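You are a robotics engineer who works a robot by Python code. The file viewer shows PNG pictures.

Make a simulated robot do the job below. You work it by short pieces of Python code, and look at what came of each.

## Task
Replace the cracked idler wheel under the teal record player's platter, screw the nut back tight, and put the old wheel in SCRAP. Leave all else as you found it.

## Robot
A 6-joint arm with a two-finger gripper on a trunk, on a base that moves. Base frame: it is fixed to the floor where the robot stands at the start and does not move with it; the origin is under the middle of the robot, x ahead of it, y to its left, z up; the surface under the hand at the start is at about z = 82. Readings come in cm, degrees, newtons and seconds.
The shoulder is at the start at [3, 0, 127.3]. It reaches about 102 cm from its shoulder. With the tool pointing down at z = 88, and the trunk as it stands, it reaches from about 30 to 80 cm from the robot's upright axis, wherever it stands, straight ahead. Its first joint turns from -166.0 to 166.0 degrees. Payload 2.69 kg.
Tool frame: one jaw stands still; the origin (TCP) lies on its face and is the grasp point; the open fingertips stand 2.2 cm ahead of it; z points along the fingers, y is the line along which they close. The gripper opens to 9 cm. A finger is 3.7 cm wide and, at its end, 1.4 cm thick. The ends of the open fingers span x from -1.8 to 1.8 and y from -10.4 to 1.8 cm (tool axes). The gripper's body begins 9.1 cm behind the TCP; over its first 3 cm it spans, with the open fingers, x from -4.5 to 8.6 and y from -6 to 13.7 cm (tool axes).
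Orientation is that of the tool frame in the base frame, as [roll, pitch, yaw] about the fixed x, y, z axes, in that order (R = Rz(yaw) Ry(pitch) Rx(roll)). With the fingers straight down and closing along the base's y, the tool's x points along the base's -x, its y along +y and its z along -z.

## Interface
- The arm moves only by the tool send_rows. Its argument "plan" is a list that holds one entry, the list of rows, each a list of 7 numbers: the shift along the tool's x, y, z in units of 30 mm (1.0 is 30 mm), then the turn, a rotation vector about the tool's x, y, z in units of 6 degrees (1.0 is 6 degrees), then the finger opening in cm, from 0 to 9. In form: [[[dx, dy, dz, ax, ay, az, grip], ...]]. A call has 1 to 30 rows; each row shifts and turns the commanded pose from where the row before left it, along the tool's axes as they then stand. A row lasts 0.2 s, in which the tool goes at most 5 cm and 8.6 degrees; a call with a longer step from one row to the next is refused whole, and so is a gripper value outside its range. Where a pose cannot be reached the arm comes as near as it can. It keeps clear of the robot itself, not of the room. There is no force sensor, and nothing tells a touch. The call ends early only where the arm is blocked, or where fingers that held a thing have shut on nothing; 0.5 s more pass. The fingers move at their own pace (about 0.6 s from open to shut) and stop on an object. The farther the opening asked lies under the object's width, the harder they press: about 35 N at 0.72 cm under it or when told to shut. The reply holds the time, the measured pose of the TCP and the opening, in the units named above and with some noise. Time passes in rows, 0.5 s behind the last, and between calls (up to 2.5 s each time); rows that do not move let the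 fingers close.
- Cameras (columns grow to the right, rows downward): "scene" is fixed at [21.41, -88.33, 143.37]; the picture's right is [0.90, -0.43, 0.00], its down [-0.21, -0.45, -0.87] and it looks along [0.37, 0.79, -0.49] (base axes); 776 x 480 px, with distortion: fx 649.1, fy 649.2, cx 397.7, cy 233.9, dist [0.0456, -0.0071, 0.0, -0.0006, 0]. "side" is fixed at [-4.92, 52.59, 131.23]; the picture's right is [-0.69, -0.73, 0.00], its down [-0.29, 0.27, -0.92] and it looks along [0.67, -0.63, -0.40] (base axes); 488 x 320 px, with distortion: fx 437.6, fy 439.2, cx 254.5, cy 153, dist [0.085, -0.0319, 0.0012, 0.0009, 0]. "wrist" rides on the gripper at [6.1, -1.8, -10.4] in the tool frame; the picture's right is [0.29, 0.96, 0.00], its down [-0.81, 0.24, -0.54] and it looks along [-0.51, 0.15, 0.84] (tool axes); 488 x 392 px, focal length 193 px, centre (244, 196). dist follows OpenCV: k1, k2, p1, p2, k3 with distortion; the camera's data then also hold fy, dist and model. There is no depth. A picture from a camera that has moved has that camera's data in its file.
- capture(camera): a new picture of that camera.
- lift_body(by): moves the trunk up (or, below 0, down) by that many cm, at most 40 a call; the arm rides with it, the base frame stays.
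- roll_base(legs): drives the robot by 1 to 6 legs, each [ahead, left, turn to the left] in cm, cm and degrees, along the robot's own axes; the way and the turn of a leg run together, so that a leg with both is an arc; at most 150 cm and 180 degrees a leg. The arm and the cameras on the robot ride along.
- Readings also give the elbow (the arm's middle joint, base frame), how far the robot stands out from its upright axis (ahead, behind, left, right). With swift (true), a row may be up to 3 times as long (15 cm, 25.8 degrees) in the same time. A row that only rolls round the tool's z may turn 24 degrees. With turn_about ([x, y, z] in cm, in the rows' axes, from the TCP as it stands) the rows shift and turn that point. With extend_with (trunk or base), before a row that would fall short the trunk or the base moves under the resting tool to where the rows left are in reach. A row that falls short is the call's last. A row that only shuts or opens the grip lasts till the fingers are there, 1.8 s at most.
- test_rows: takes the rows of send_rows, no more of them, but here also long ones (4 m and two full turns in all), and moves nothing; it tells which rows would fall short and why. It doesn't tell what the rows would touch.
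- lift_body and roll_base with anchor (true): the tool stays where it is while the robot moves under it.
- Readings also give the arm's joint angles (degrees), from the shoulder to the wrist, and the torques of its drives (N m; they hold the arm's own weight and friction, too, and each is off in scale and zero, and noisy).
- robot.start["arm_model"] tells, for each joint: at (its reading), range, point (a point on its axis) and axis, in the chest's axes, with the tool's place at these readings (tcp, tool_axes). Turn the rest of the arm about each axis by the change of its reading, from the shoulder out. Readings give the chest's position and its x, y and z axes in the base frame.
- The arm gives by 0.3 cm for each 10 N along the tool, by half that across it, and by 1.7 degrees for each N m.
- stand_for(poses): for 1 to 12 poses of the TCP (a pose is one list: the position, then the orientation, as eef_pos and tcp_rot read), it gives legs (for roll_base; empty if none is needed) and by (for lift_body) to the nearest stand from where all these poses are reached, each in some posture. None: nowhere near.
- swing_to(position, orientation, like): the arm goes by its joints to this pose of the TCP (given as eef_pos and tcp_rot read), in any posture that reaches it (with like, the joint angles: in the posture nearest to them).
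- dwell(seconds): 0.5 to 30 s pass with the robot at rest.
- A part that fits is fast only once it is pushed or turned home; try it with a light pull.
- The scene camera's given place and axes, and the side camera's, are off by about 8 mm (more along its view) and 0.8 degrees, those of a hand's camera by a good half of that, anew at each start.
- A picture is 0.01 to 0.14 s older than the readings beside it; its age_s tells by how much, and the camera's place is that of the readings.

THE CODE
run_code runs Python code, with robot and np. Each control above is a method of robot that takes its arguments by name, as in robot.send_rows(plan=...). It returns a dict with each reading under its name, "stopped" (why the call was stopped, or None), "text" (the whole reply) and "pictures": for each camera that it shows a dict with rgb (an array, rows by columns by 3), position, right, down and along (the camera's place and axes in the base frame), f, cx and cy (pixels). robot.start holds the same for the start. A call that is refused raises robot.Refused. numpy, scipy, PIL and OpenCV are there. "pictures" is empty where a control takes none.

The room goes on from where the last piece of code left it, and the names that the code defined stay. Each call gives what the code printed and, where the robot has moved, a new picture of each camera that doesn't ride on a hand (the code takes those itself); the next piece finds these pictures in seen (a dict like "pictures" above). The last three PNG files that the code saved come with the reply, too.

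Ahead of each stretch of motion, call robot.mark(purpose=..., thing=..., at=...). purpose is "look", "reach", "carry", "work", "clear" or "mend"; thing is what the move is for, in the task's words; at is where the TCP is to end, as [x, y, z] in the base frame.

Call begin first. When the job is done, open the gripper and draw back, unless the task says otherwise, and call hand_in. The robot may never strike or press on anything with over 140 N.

Request:
begin()

```text
The code runs in /workdir/runs/start0.
time: 0.0
eef_pos: [50.48, -35.17, 110.07]
tcp_rot: [180.0, 0.1, -180.0]
finger_gap: 8.99
joint angles: [36.6, 38.7, 0.0, 93.7, 0.1, 47.3, -36.6]
joint torques: [-3.58, -20.25, 0.69, -6.32, -0.13, 0.63, 0.68]
elbow: [26.08, -16.73, 156.49]
trunk travel left (down, up): [-34.2, 19.8]
robot x, y, heading: [0.57, 0.1, -0.1]
stands out: [56.8, 27.0, 27.0, 46.0]
chest position: [0.33, -0.2, 127.23]
chest axes: [[1.0, 0.0, -0.0029], [0.0, 1.0, 0.0019], [0.0029, -0.0019, 1.0]]
at 0 s; pictures: scene, side
```

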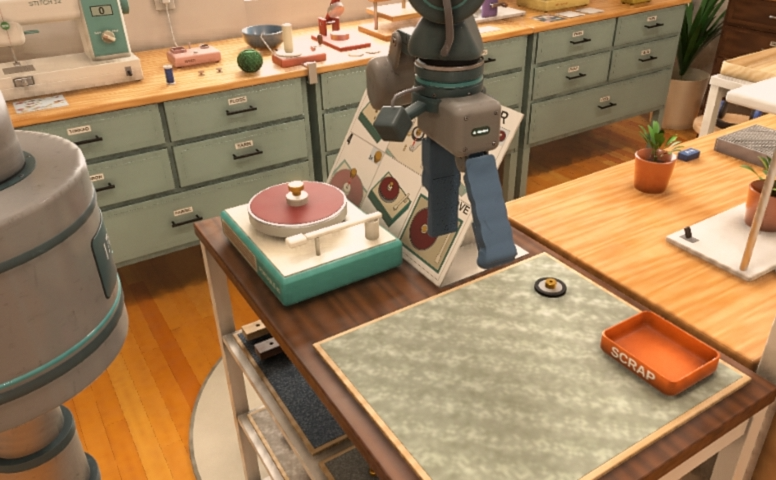

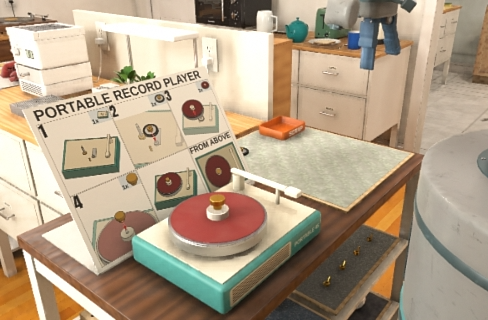

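```python
from PIL import Image
import cv2
s=robot.start
print(s.keys())
for k,v in s.items():
    if k not in('pictures','text'): print(k,v)
def save(p,name,box=None,sc=3):
    im=Image.fromarray(np.asarray(p['rgb']).astype('uint8'))
    if box: im=im.crop(box)
    im=im.resize((int(im.width*sc),int(im.height*sc)),Image.BICUBIC); im.save(name)
a=robot.capture(camera='scene')['pictures']['scene']; b=robot.capture(camera='side')['pictures']['side']; w=robot.capture(camera='wrist')['pictures']['wrist']
for p in (a,b,w): print({k:v for k,v in p.items() if k!='rgb'})
save(a,'a.png',(200,70,600,330),3.5); save(b,'b.png',(10,60,340,320),4); save(w,'w.png',None,2.5)
```

```text
dict_keys(['stopped', 'text', 'time', 'eef_pos', 'tcp_rot', 'finger_gap', 'joint angles', 'joint torques', 'elbow', 'trunk travel left (down, up)', 'robot x, y, heading', 'stands out', 'chest position', 'chest axes', 'pictures', 'arm_model'])
stopped None
time 0.0
eef_pos [50.48, -35.17, 110.07]
tcp_rot [180.0, 0.1, -180.0]
finger_gap 8.99
joint angles [36.6, 38.7, 0.0, 93.7, 0.1, 47.3, -36.6]
joint torques [-3.58, -20.25, 0.69, -6.32, -0.13, 0.63, 0.68]
elbow [26.08, -16.73, 156.49]
trunk travel left (down, up) [-34.2, 19.8]
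robot x, y, heading [0.57, 0.1, -0.1]
stands out [56.8, 27.0, 27.0, 46.0]
chest position [0.33, -0.2, 127.23]
chest axes [[1.0, 0.0, -0.0029], [0.0, 1.0, 0.0019], [0.0029, -0.0019, 1.0]]
arm_model {'at': [36.56, 38.74, 0.0, 93.7, 0.11, 47.31, -36.59], 'range': [[-164.0, 164.0], [-84.0, 118.0], [0.0, 0.0], [2.0, 147.0], [-164.0, 164.0], [-115.0, 115.0], [-172.0, 172.0]], 'point': [[2.68, 0.21, -17.24], [2.63, 0.24, 0.07], [8.72, -4.28, 9.59], [25.41, -16.66, 29.33], [34.67, -23.53, 24.2], [49.81, -34.75, 7.09], [49.86, -34.77, 0.09]], 'axis': [[0.0029, -0.0019, -1.0], [0.5956, 0.8033, 0.0002], [0.0, 0.0, 0.0], [0.5956, 0.8033, 0.0002], [0.5947, -0.4408, -0.6724], [0.5966, 0.8025, 0.0016], [0.0072, -0.0033, -1.0]], 'slides': [False, False, False, False, False, False, False], 'tcp': [49.99, -34.83, -16.71], 'tool_axes': [[-1.0, 0.0008, -0.0072], [0.0008, 1.0, -0.0033], [0.0072, -0.0033, -1.0]]}
{'position': array([ 21.41, -88.33, 143.37]), 'right': array([ 0.9036, -0.4284,  0.    ]), 'down': array([-0.211 , -0.4451, -0.8703]), 'along': array([ 0.3728,  0.7864, -0.4926]), 'f': 649.1, 'cx': 397.7, 'cy': 233.9, 'fy': 649.2, 'dist': array([ 0.0456, -0.0071,  0.    , -0.0006,  0.    ]), 'model': 'radial', 'age_s': 0.029}
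{'position': array([ -4.92,  52.59, 131.23]), 'right': array([-0.6859, -0.7277,  0.    ]), 'down': array([-0.2876,  0.2711, -0.9186]), 'along': array([ 0.6685, -0.6301, -0.3952]), 'f': 437.6, 'cx': 254.5, 'cy': 153.0, 'fy': 439.2, 'dist': array([ 0.085 , -0.0319,  0.0012,  0.0009,  0.    ]), 'model': 'radial', 'age_s': 0.016}
{'position': array([ 44.29, -37.14, 120.47]), 'right': array([-2.863e-01,  9.581e-01,  2.000e-04]), 'down': array([0.8086, 0.2415, 0.5364]), 'along': array([ 0.514 ,  0.1537, -0.8439]), 'f': 192.6, 'cx': 244.0, 'cy': 196.0, 'age_s': 0.027}
at 0 s; pictures: a.png, b.png, w.png
```

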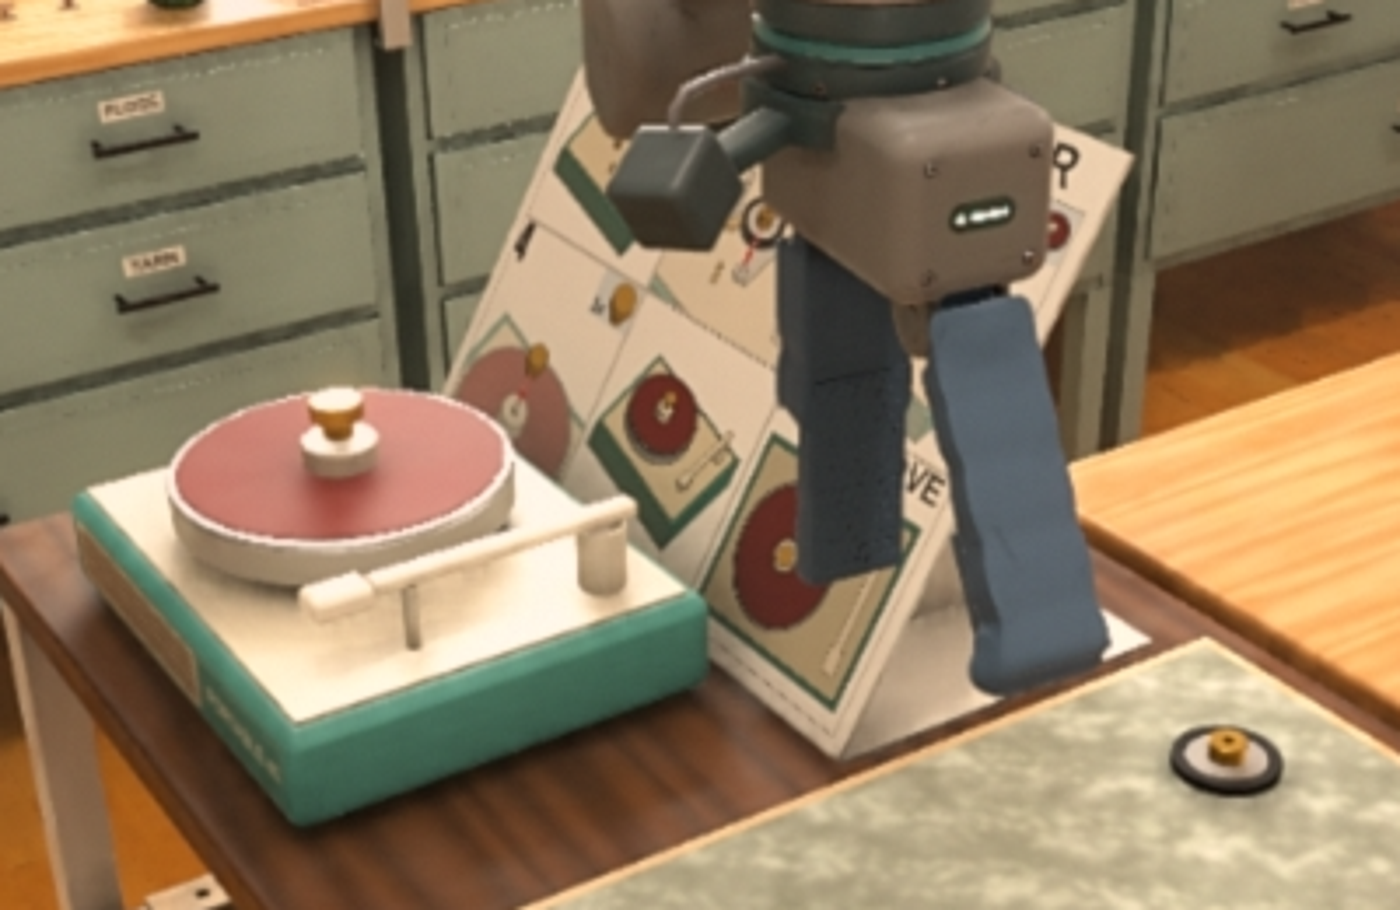

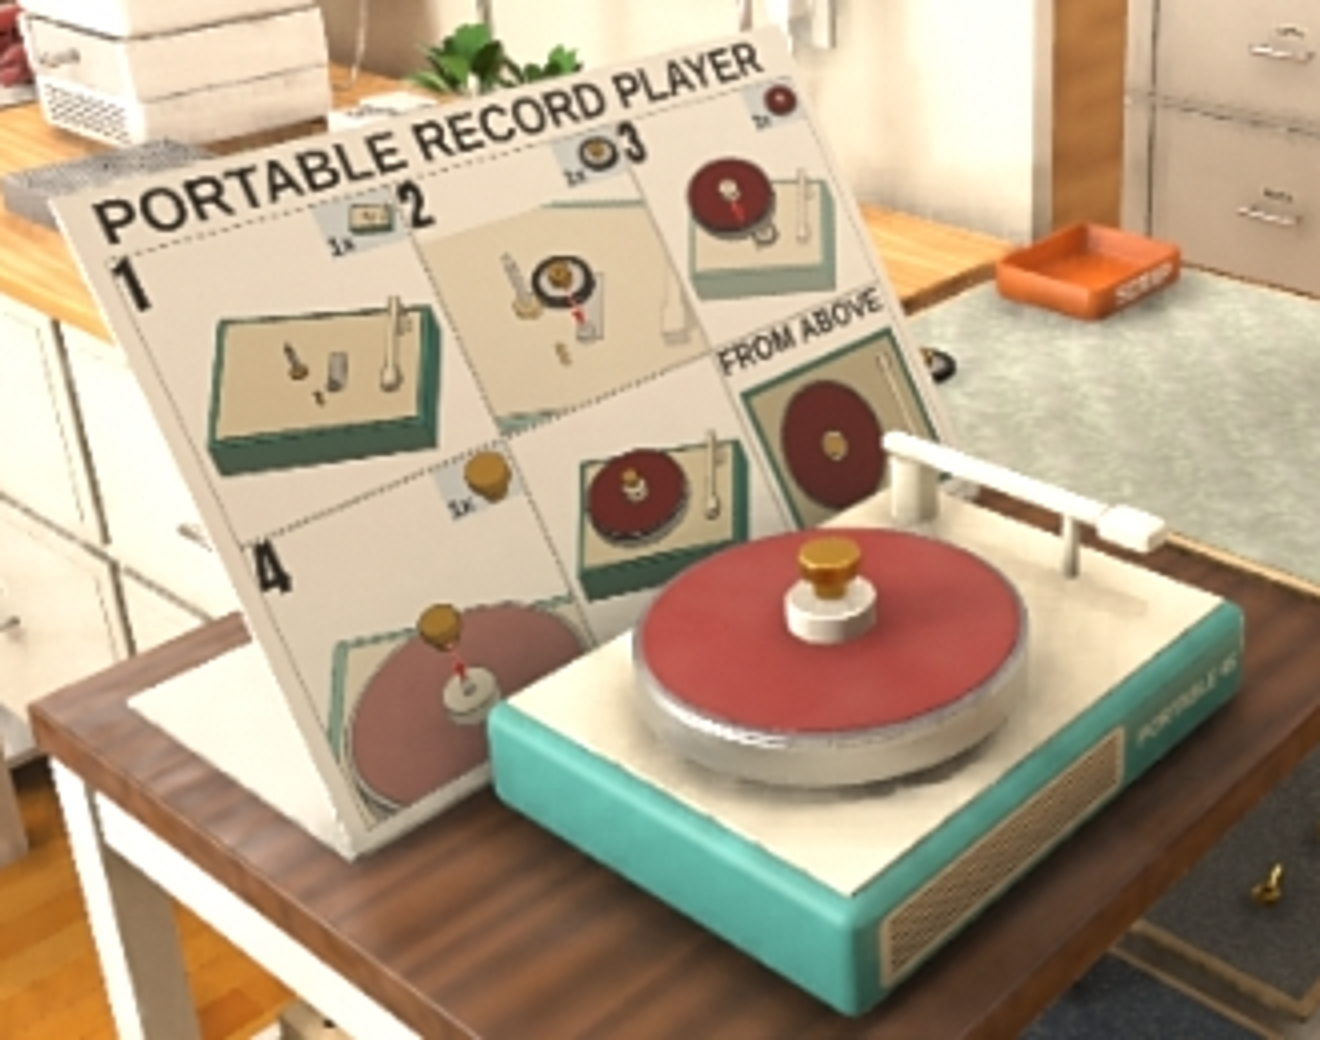

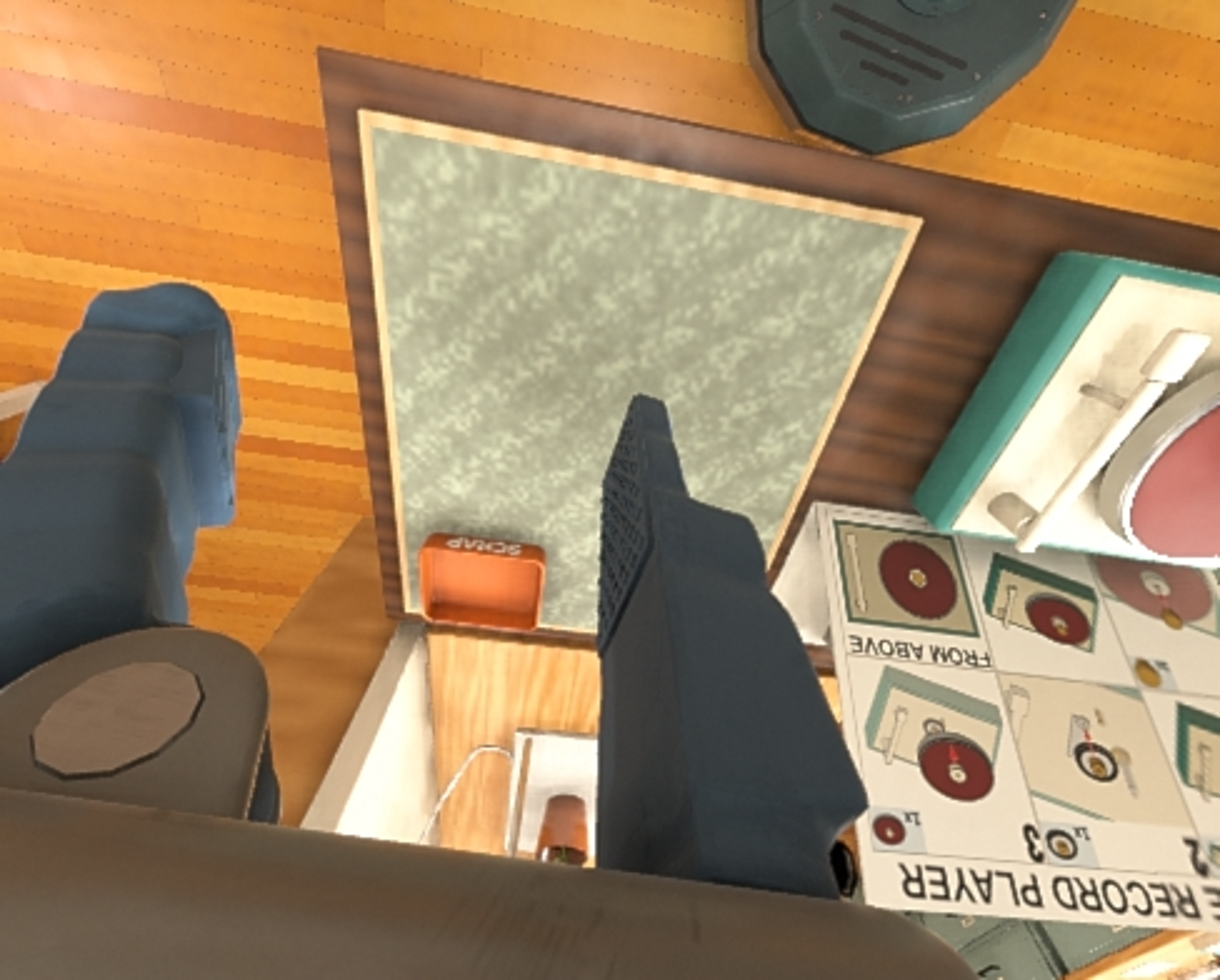

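```python
from scipy.spatial.transform import Rotation as Rot
def cap(cam,n=1):
    ps=[robot.capture(camera=cam) for i in range(n)]
    p=dict(ps[-1]['pictures'][cam]); p['rgb']=np.mean([q['pictures'][cam]['rgb'] for q in ps],0)
    for k in ('position','right','down','along'): p[k]=np.mean([q['pictures'][cam][k] for q in ps],0)
    p['r']=ps[-1]
    return p
def KD(p):
    return np.array([[p['f'],0,p['cx']],[0,p.get('fy',p['f']),p['cy']],[0,0,1.]]),np.array(p.get('dist',np.zeros(5)),float)
def ray(p,uv):
    K,D=KD(p); x,y=cv2.undistortPoints(np.array([[uv]],float),K,D)[0,0]
    d=x*p['right']+y*p['down']+p['along']; return np.array(p['position']),d/np.linalg.norm(d)
def onz(p,uv,z):
    o,d=ray(p,uv); return o+d*(z-o[2])/d[2]
def proj(p,X):
    X=np.atleast_2d(X)-p['position']; K,D=KD(p)
    c=np.stack([X@p['right'],X@p['down'],X@p['along']],1)
    return cv2.projectPoints(c,np.zeros(3),np.zeros(3),K,D)[0][:,0]
def tri(*a):
    A=np.zeros((3,3));B=np.zeros(3);rs=[ray(p,uv) for p,uv in a]
    for o,d in rs:
        M=np.eye(3)-np.outer(d,d);A+=M;B+=M@o
    X=np.linalg.solve(A,B); return X.round(2),[round(float(np.linalg.norm(np.cross(X-o,d))),2) for o,d in rs]
from PIL import ImageDraw
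def zoom(p,name,box,sc=6,step=10,pts=None):
    im=Image.fromarray(np.clip(p['rgb'],0,255).astype('uint8')).crop(box)
    im=im.resize((int(im.width*sc),int(im.height*sc)),Image.BICUBIC); d=ImageDraw.Draw(im)
    for x in range(-(-box[0]//step)*step,box[2],step):
        X=(x-box[0]+.5)*sc; d.line([X,0,X,8],fill='cyan'); d.text((X+2,8),str(x),fill='blue')
    for y in range(-(-box[1]//step)*step,box[3],step):
        Y=(y-box[1]+.5)*sc; d.line([0,Y,8,Y],fill='cyan'); d.text((10,Y-5),str(y),fill='blue')
    if pts is not None:
        for u,v in pts:
            X=(u-box[0]+.5)*sc;Y=(v-box[1]+.5)*sc; d.ellipse([X-1.2,Y-1.2,X+1.2,Y+1.2],fill='lime')
    im.save(name)
A0=cap('scene',4);B0=cap('side',4);W0=cap('wrist',4)
print(W0['r']['text'])
zoom(A0,'a.png',(210,160,410,315),7); zoom(B0,'b.png',(125,155,330,320),7); zoom(W0,'w.png',(320,90,488,380),4.5)
```

```text
taken
at 0 s; pictures: a.png, b.png, w.png
```

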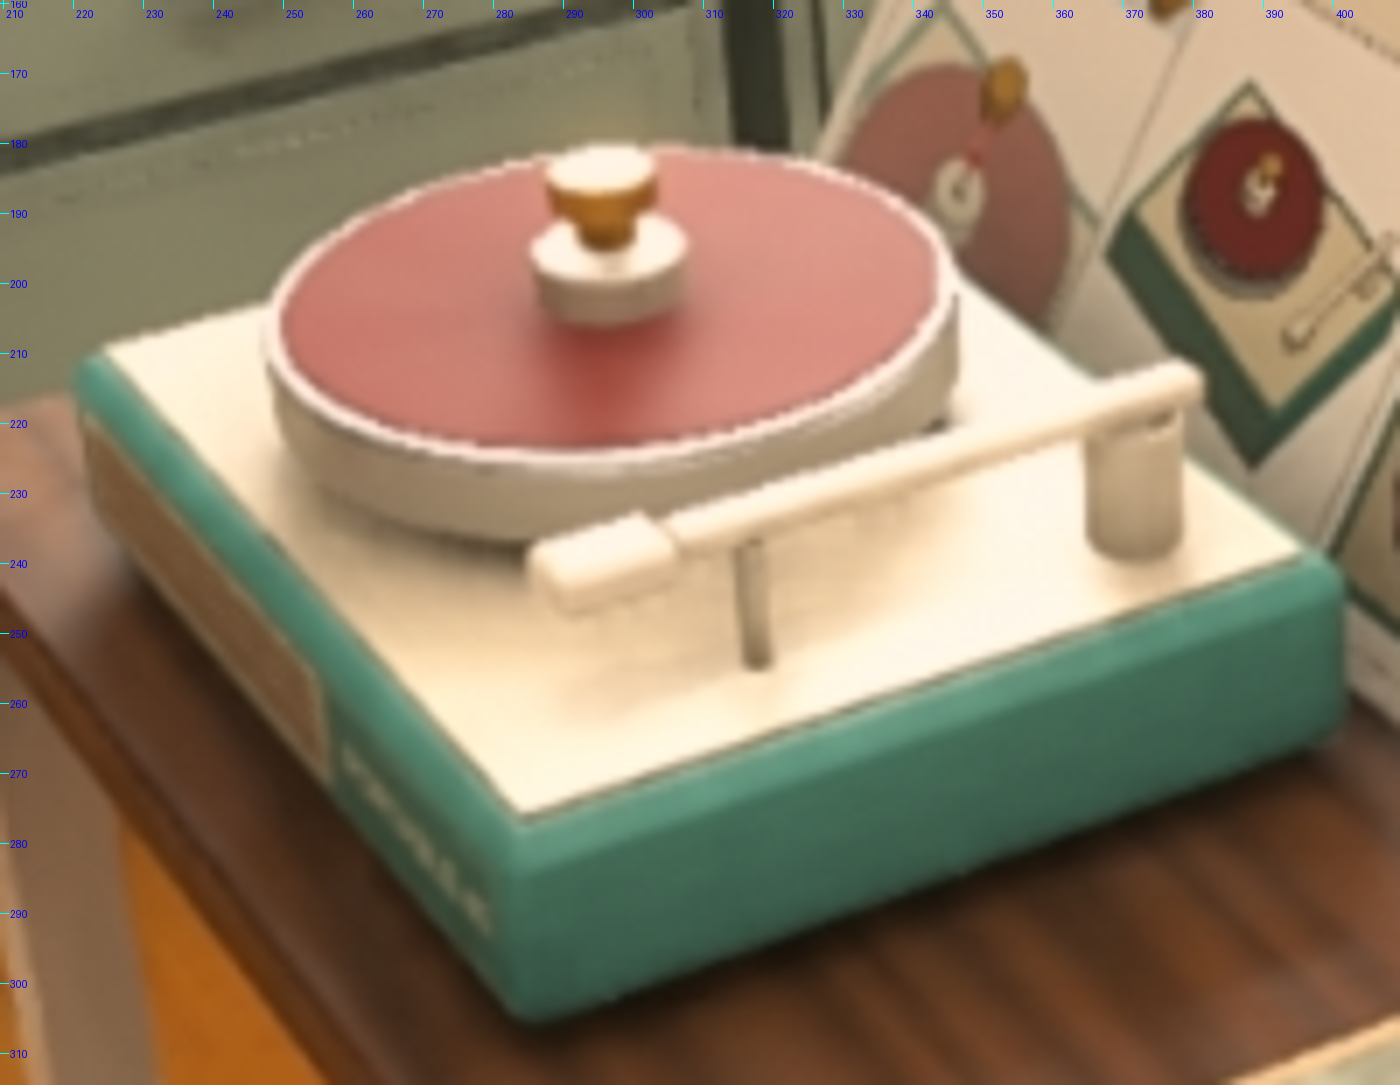

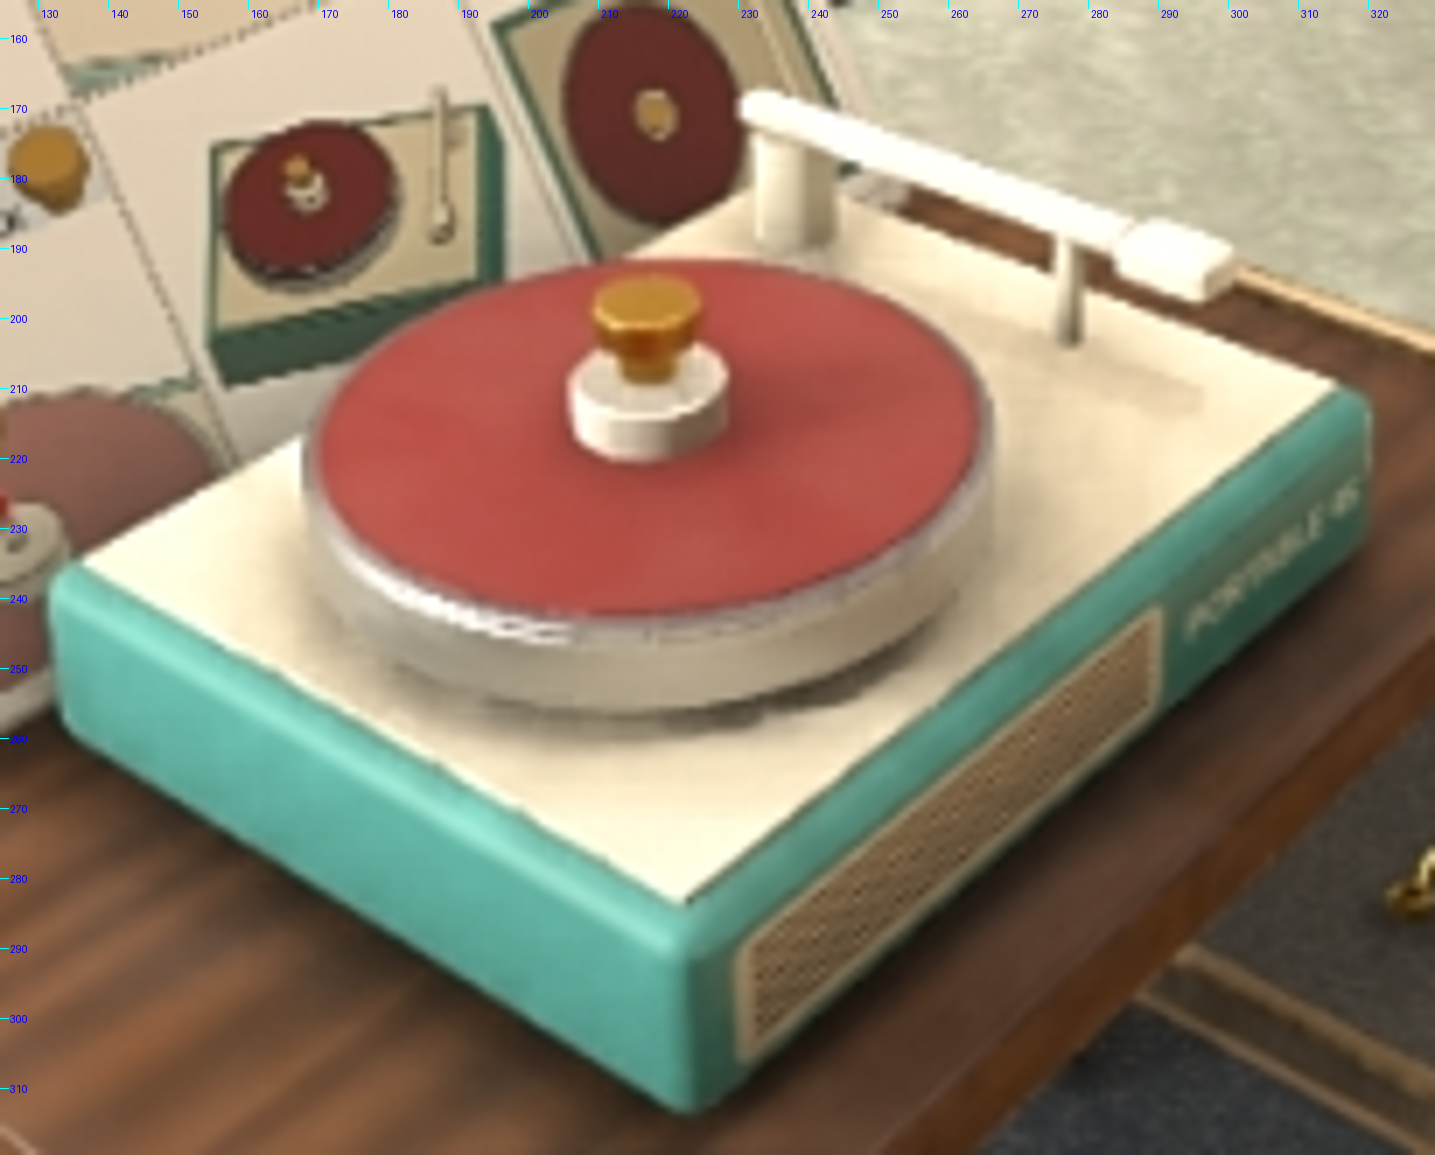

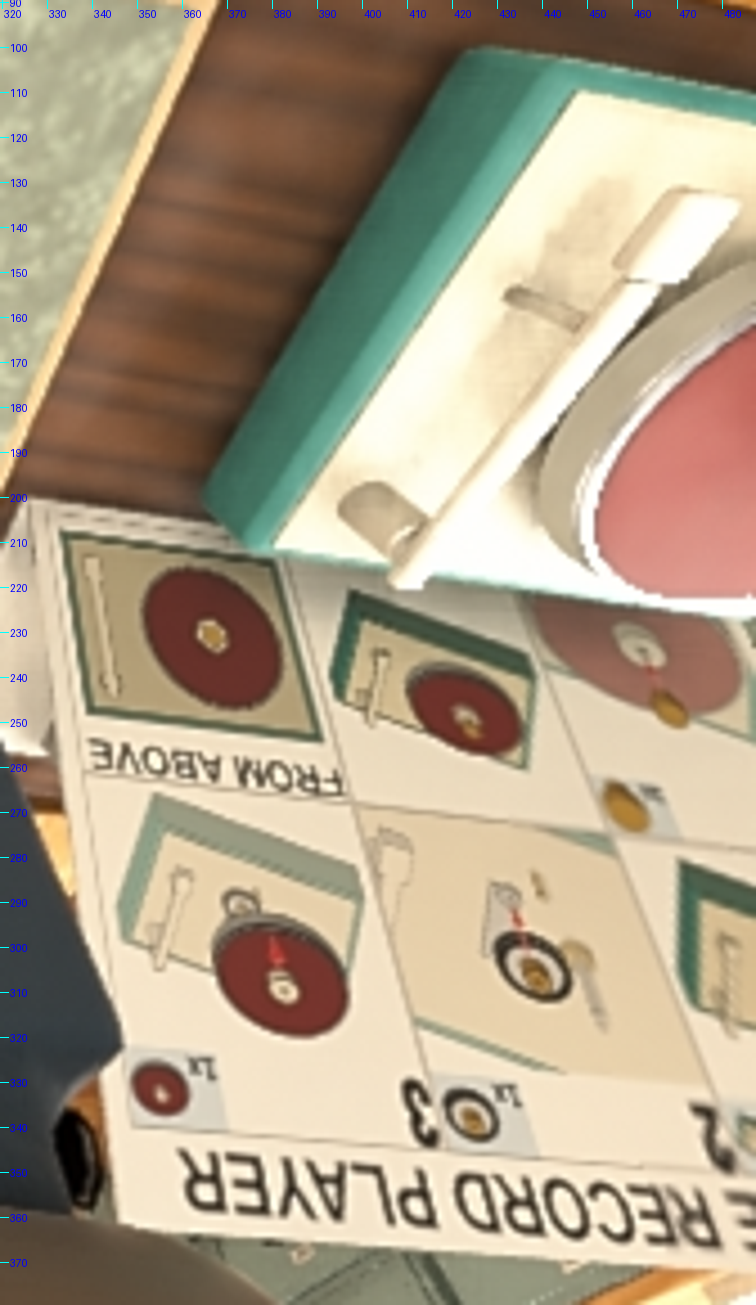

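```python
def Z(box,sc,X,Y): return (box[0]+X/sc-.5, box[1]+Y/sc-.5)
za=lambda X,Y:Z((210,160),7,X,Y); zb=lambda X,Y:Z((125,155),7,X,Y); zw=lambda X,Y:Z((320,90),4.5,X,Y)
print('nut top',tri((A0,za(601,168)),(B0,zb(646,302))))
print('deck FR',tri((A0,za(524,818)),(B0,zb(1338,383)),(W0,zw(578,90))))
print('deck FL',tri((A0,za(102,349)),(B0,zb(682,906))))
print('deck BR',tri((A0,za(1306,552)),(W0,zw(271,547))))
print('rest base',tri((A0,za(758,664)),(B0,zb(1070,341)),(W0,zw(513,295))))
print('hub top',tri((A0,za(609,246)),(B0,zb(648,380))))
print('platter top',tri((A0,za(610,295)),(B0,zb(648,425))))
zoom(A0,'a.png',(500,230,776,420),5); zoom(B0,'b.png',(225,100,435,220),6.5); zoom(W0,'w.png',(120,10,390,270),4.5)
```

```text
nut top (array([48.7 , 11.72, 94.77]), [0.87, 0.87])
deck FR (array([40.43, -5.97, 88.6 ]), [1.0, 0.51, 0.62])
deck FL (array([37.27, 20.34, 88.23]), [0.96, 0.96])
deck BR (array([57.88, -8.7 , 93.1 ]), [0.91, 0.91])
rest base (array([47.  , -2.26, 88.62]), [1.13, 0.52, 0.71])
hub top (array([48.71, 11.77, 92.59]), [0.89, 0.89])
platter top (array([48.67, 11.82, 91.27]), [0.83, 0.83])
at 0 s; pictures: a.png, b.png, w.png
```

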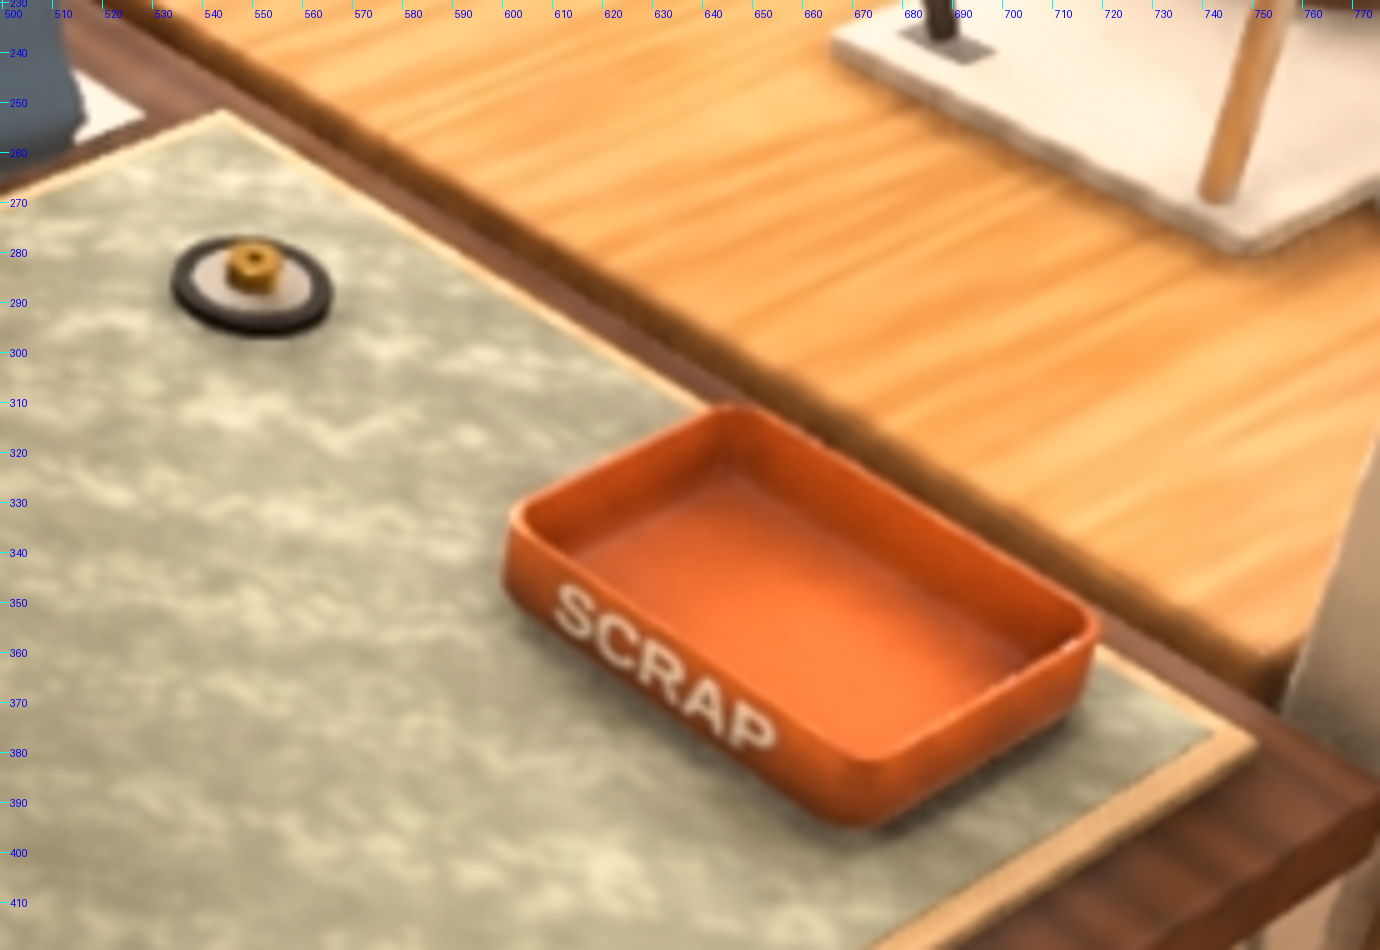

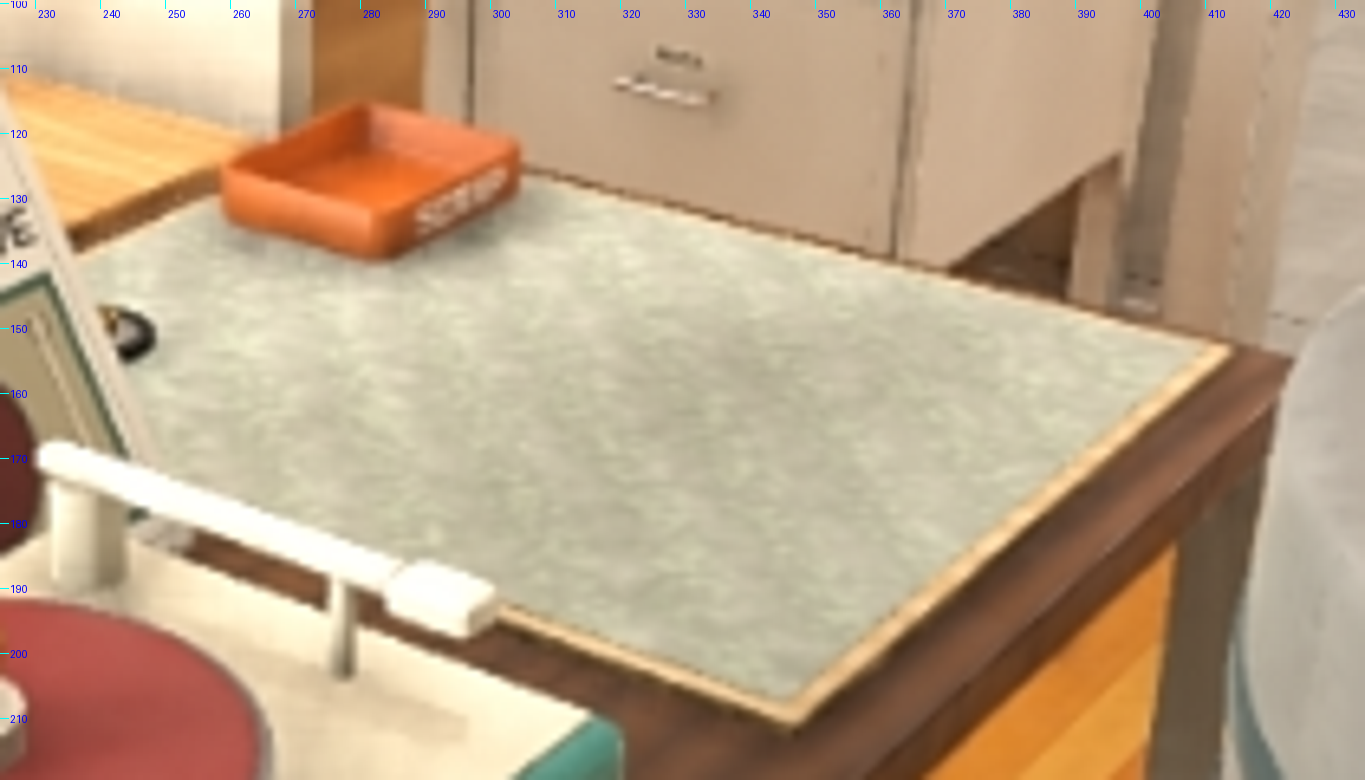

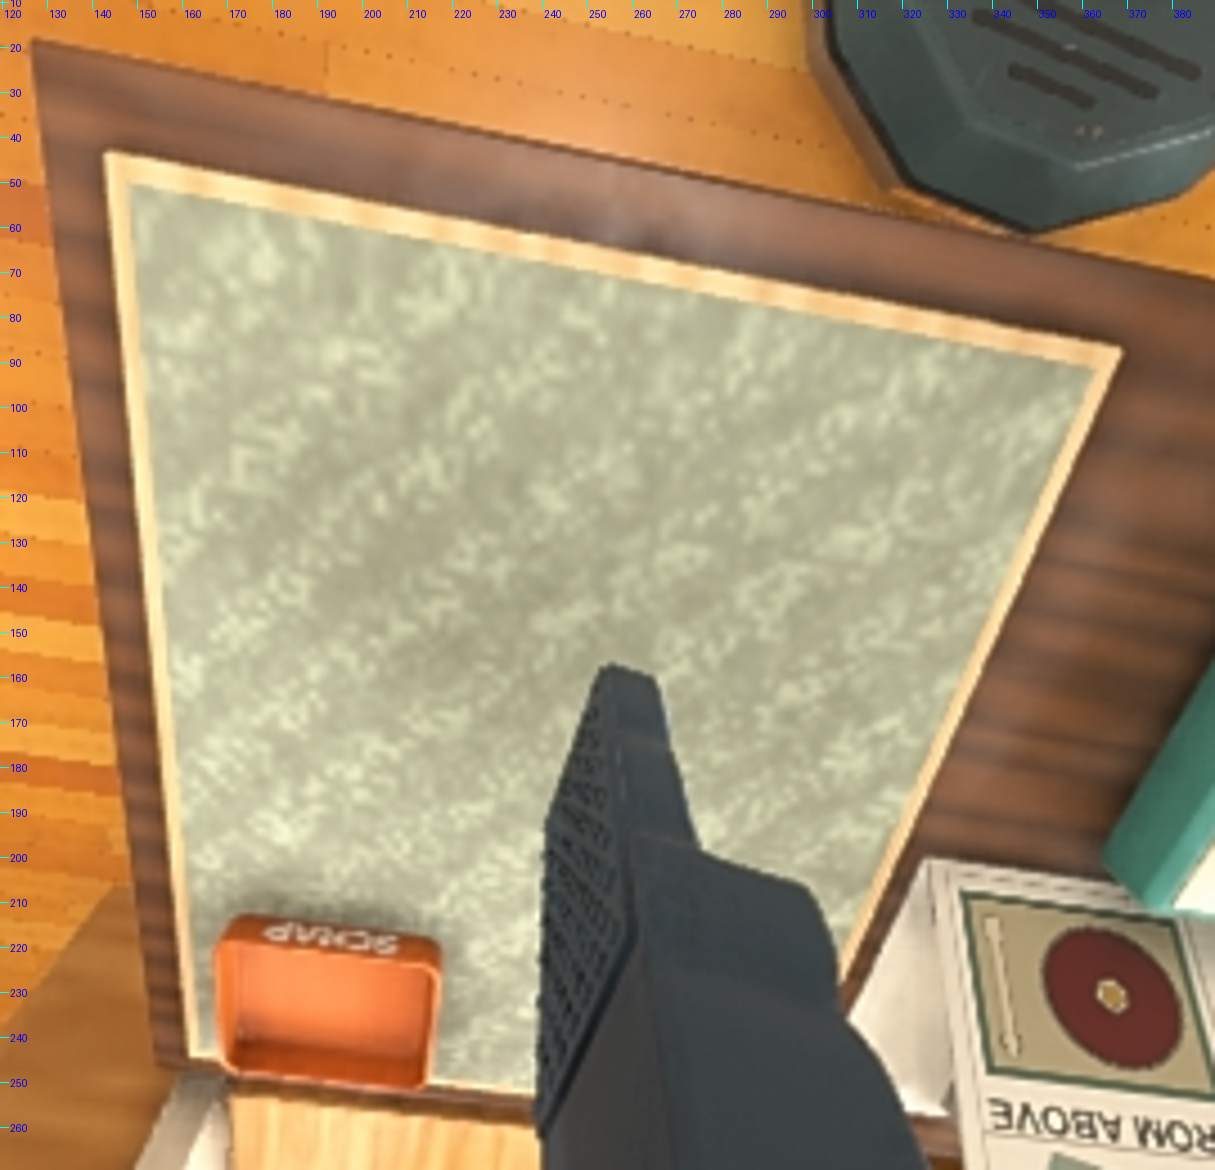

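```python
def pose(r): return np.array(r['eef_pos'],float),Rot.from_euler('xyz',r['tcp_rot'],degrees=True).as_matrix()
print(W0['r'].keys())
P0,R0=pose(robot.start)
tp=np.array([[1.8,0,2.2],[-1.8,0,2.2],[1.8,1.4,2.2],[-1.8,1.4,2.2],[0,0,0],[1.8,-9,2.2],[-1.8,-9,2.2],[1.8,-10.4,2.2],[-1.8,-10.4,2.2]])
X=P0+tp@R0.T
zoom(A0,'a.png',(300,60,560,360),4,pts=proj(A0,X)); zoom(B0,'b.png',(320,0,430,85),11,pts=proj(B0,X)); zoom(W0,'w.png',(0,90,360,340),3.8,pts=proj(W0,X))
```

```text
dict_keys(['stopped', 'text', 'taken', 'pictures'])
at 0 s; pictures: a.png, b.png, w.png
```

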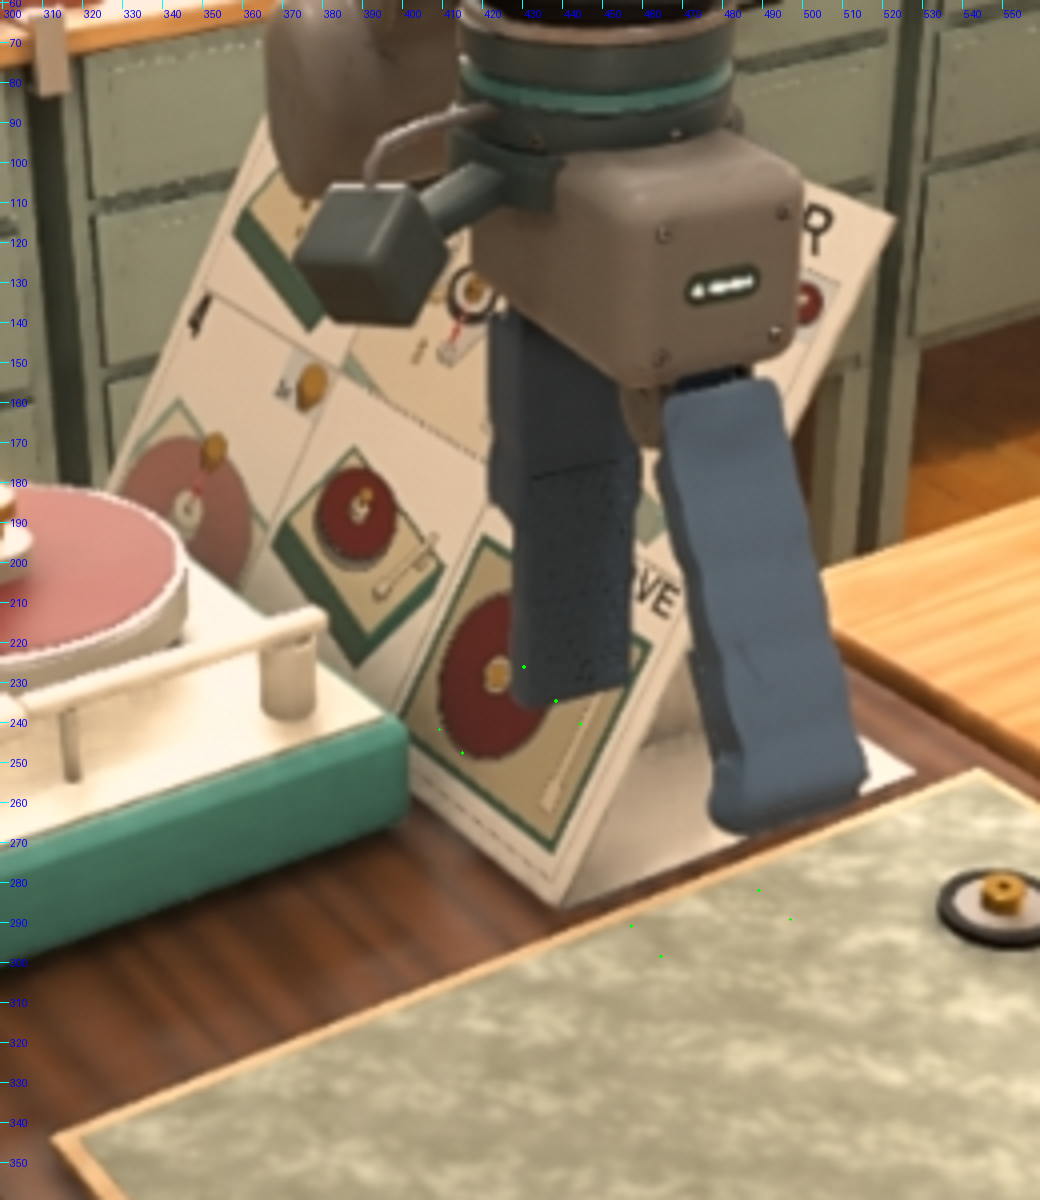

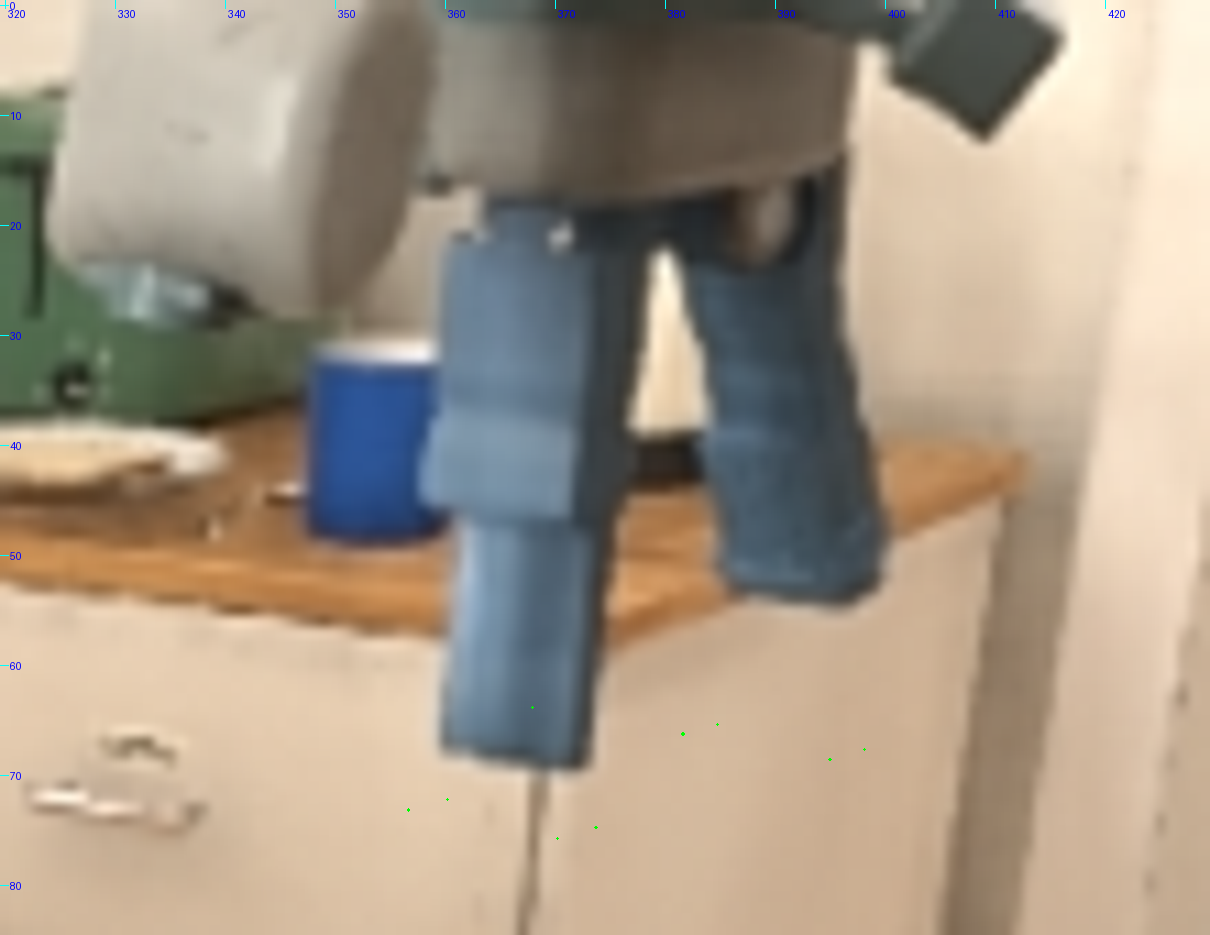

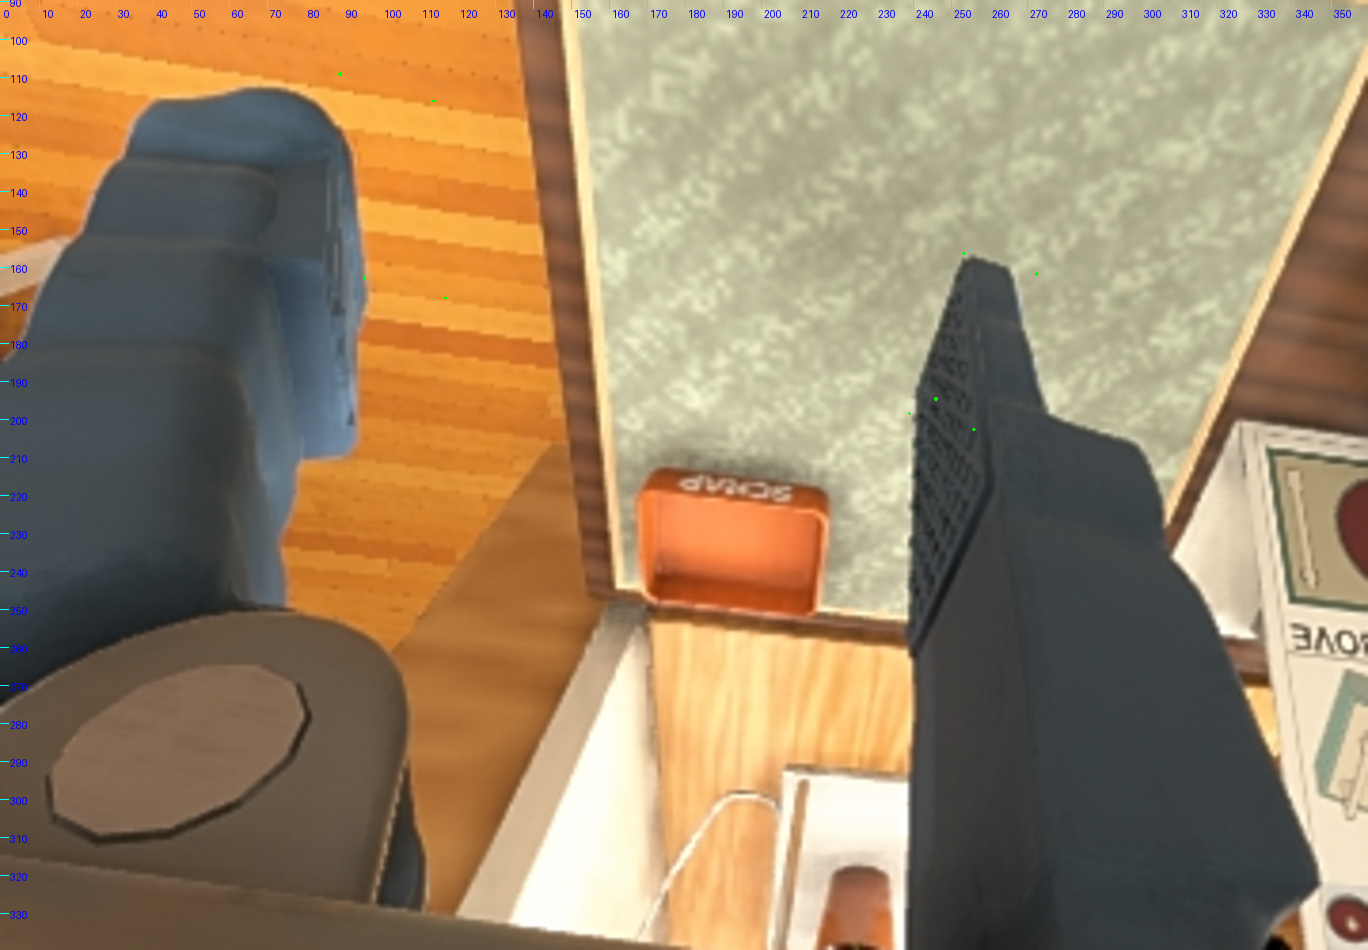

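```python
from scipy.optimize import least_squares
np.set_printoptions(suppress=True,precision=3,linewidth=160)
A0['cam']='scene';B0['cam']='side';W0['cam']='wrist'
_cap=cap
def cap(cam,n=3):
    p=_cap(cam,n);p['cam']=cam;return p
COR={c:np.zeros(6) for c in('scene','side','wrist')}
def fix(p,c=None):
    c=COR[p['cam']] if c is None else c
    M=np.stack([p['right'],p['down'],p['along']],1); U,_,V=np.linalg.svd(M);M=U@V
    q=dict(p);q['position']=p['position']+M@c[:3];M=M@Rot.from_rotvec(np.radians(c[3:])).as_matrix()
    q['right'],q['down'],q['along']=M.T;return q
OBS=[];KNOWN=[]
def ob(n,p,uv,s=.5): OBS.append((n,p,np.array(uv),s))
ob('nut',A0,za(601,168));ob('nut',B0,zb(646,302))
ob('dFR',A0,za(524,818));ob('dFR',B0,zb(1338,383));ob('dFR',W0,zw(578,90))
ob('dFL',A0,za(102,349));ob('dFL',B0,zb(682,906))
ob('dBR',A0,za(1306,552));ob('dBR',W0,zw(271,547))
ob('dBL',B0,zb(80,563))
ob('mFL',A0,Z((300,60),4,51,1137));ob('mFL',B0,Z((225,100),6.5,793,725));ob('mFL',W0,Z((120,10),4.5,1123,347))
ob('mFR',B0,Z((225,100),6.5,1234,346));ob('mFR',W0,Z((120,10),4.5,105,151))
ob('mBR',A0,Z((500,230),5,1259,741));ob('mBR',W0,Z((120,10),4.5,189,1056))
ob('mBL',A0,Z((500,230),5,223,109))
KNOWN.append((A0,Z((300,60),4,578,698),P0+R0@[0,0,2.2],1.2));KNOWN.append((B0,Z((320,0),11,515,762),P0+R0@[0,.9,2.2],.8))
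PT={}
def BA(verb=True):
    names=sorted({o[0] for o in OBS});cams=list(COR)
    for n in names:
        if n not in PT:
            o=[o for o in OBS if o[0]==n][0];PT[n]=onz(fix(o[1]),o[2],82 if n[0]=='m' else 88)
    def res(x,det=False):
        C={c:x[6*i:6*i+6] for i,c in enumerate(cams)};Pn={n:x[18+3*i:21+3*i] for i,n in enumerate(names)};r=[];F={}
        def ff(p):
            if id(p) not in F:F[id(p)]=fix(p,C[p['cam']])
            return F[id(p)]
        for n,p,uv,s in OBS:
            e=proj(ff(p),Pn[n])[0]-uv;r+=list(e/s)
            if det and np.abs(e).max()>.7:print('  res',n,p['cam'],e)
        for p,uv,X,s in KNOWN:
            e=proj(ff(p),X)[0]-uv;r+=list(e/s)
            if det:print('  known',p['cam'],e)
        for c in cams:
            k=.55 if c=='wrist' else 1;r+=list(C[c]/(k*np.array([.6,.6,1,.6,.6,.6])))
        for g in 'md':
            zs=np.array([Pn[n][2] for n in names if n[0]==g]);r+=list((zs-zs.mean())/.02)
        return np.array(r)
    x=np.concatenate([COR[c] for c in cams]+[PT[n] for n in names]);S=least_squares(res,x,loss='soft_l1',f_scale=2);x=S.x
    sd=np.sqrt(np.diag(np.linalg.pinv(S.jac.T@S.jac)))
    for i,c in enumerate(cams):COR[c]=x[6*i:6*i+6];print(c,COR[c],sd[6*i:6*i+6])
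    for i,n in enumerate(names):PT[n]=x[18+3*i:21+3*i];print(n,PT[n],sd[18+3*i:21+3*i])
    res(x,True)
BA()
print('card top R',tri((fix(A0),Z((300,60),4,896,217)),(fix(B0),(10+784/4,60+22/4))), 'card bottom R',onz(fix(A0),Z((300,60),4,558,905),82),'card bottom L',onz(fix(B0),(10+352/4,60+860/4),82))
RD=np.diag([-1.,1,-1])
def Rp(psi): return RD@Rot.from_euler('z',psi,degrees=True).as_matrix()
print([robot.capture(camera='wrist')['pictures']['wrist']['position'] for i in range(3)])
```

```text
scene [-0.557  0.401  0.825 -0.514 -0.697  0.52 ] [0.407 0.338 0.682 0.243 0.312 0.218]
side [-0.174 -0.245 -0.415 -0.753 -0.168  0.48 ] [0.452 0.471 0.877 0.3   0.261 0.387]
wrist [ 0.003  0.192 -0.096 -0.186 -0.051 -0.24 ] [0.245 0.235 0.238 0.271 0.234 0.259]
dBL [56.272 24.01  87.537] [0.533 0.516 0.241]
dBR [59.894 -2.131 87.537] [0.271 0.353 0.241]
dFL [36.161 21.229 87.537] [0.343 0.486 0.242]
dFR [39.782 -4.92  87.537] [0.24  0.309 0.239]
mBL [84.943 -9.798 82.382] [0.516 0.432 0.266]
mBR [ 90.105 -47.672  82.382] [0.531 0.311 0.266]
mFL [ 40.13  -15.913  82.381] [0.225 0.27  0.265]
mFR [ 45.27  -53.514  82.383] [0.239 0.342 0.266]
nut [47.578 12.695 93.952] [0.287 0.421 0.222]
  known scene [-0.358  0.232]
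  known side [-0.393 -0.34 ]
card top R (array([ 78.18,  -9.46, 108.42]), [0.18, 0.18]) card bottom R [ 63.616 -10.577  82.   ] card bottom L [57.926 30.892 82.   ]
[array([ 44.29, -37.14, 120.47]), array([ 44.29, -37.14, 120.47]), array([ 44.29, -37.14, 120.47])]
at 0 s; pictures: none, as the robot has not moved
```

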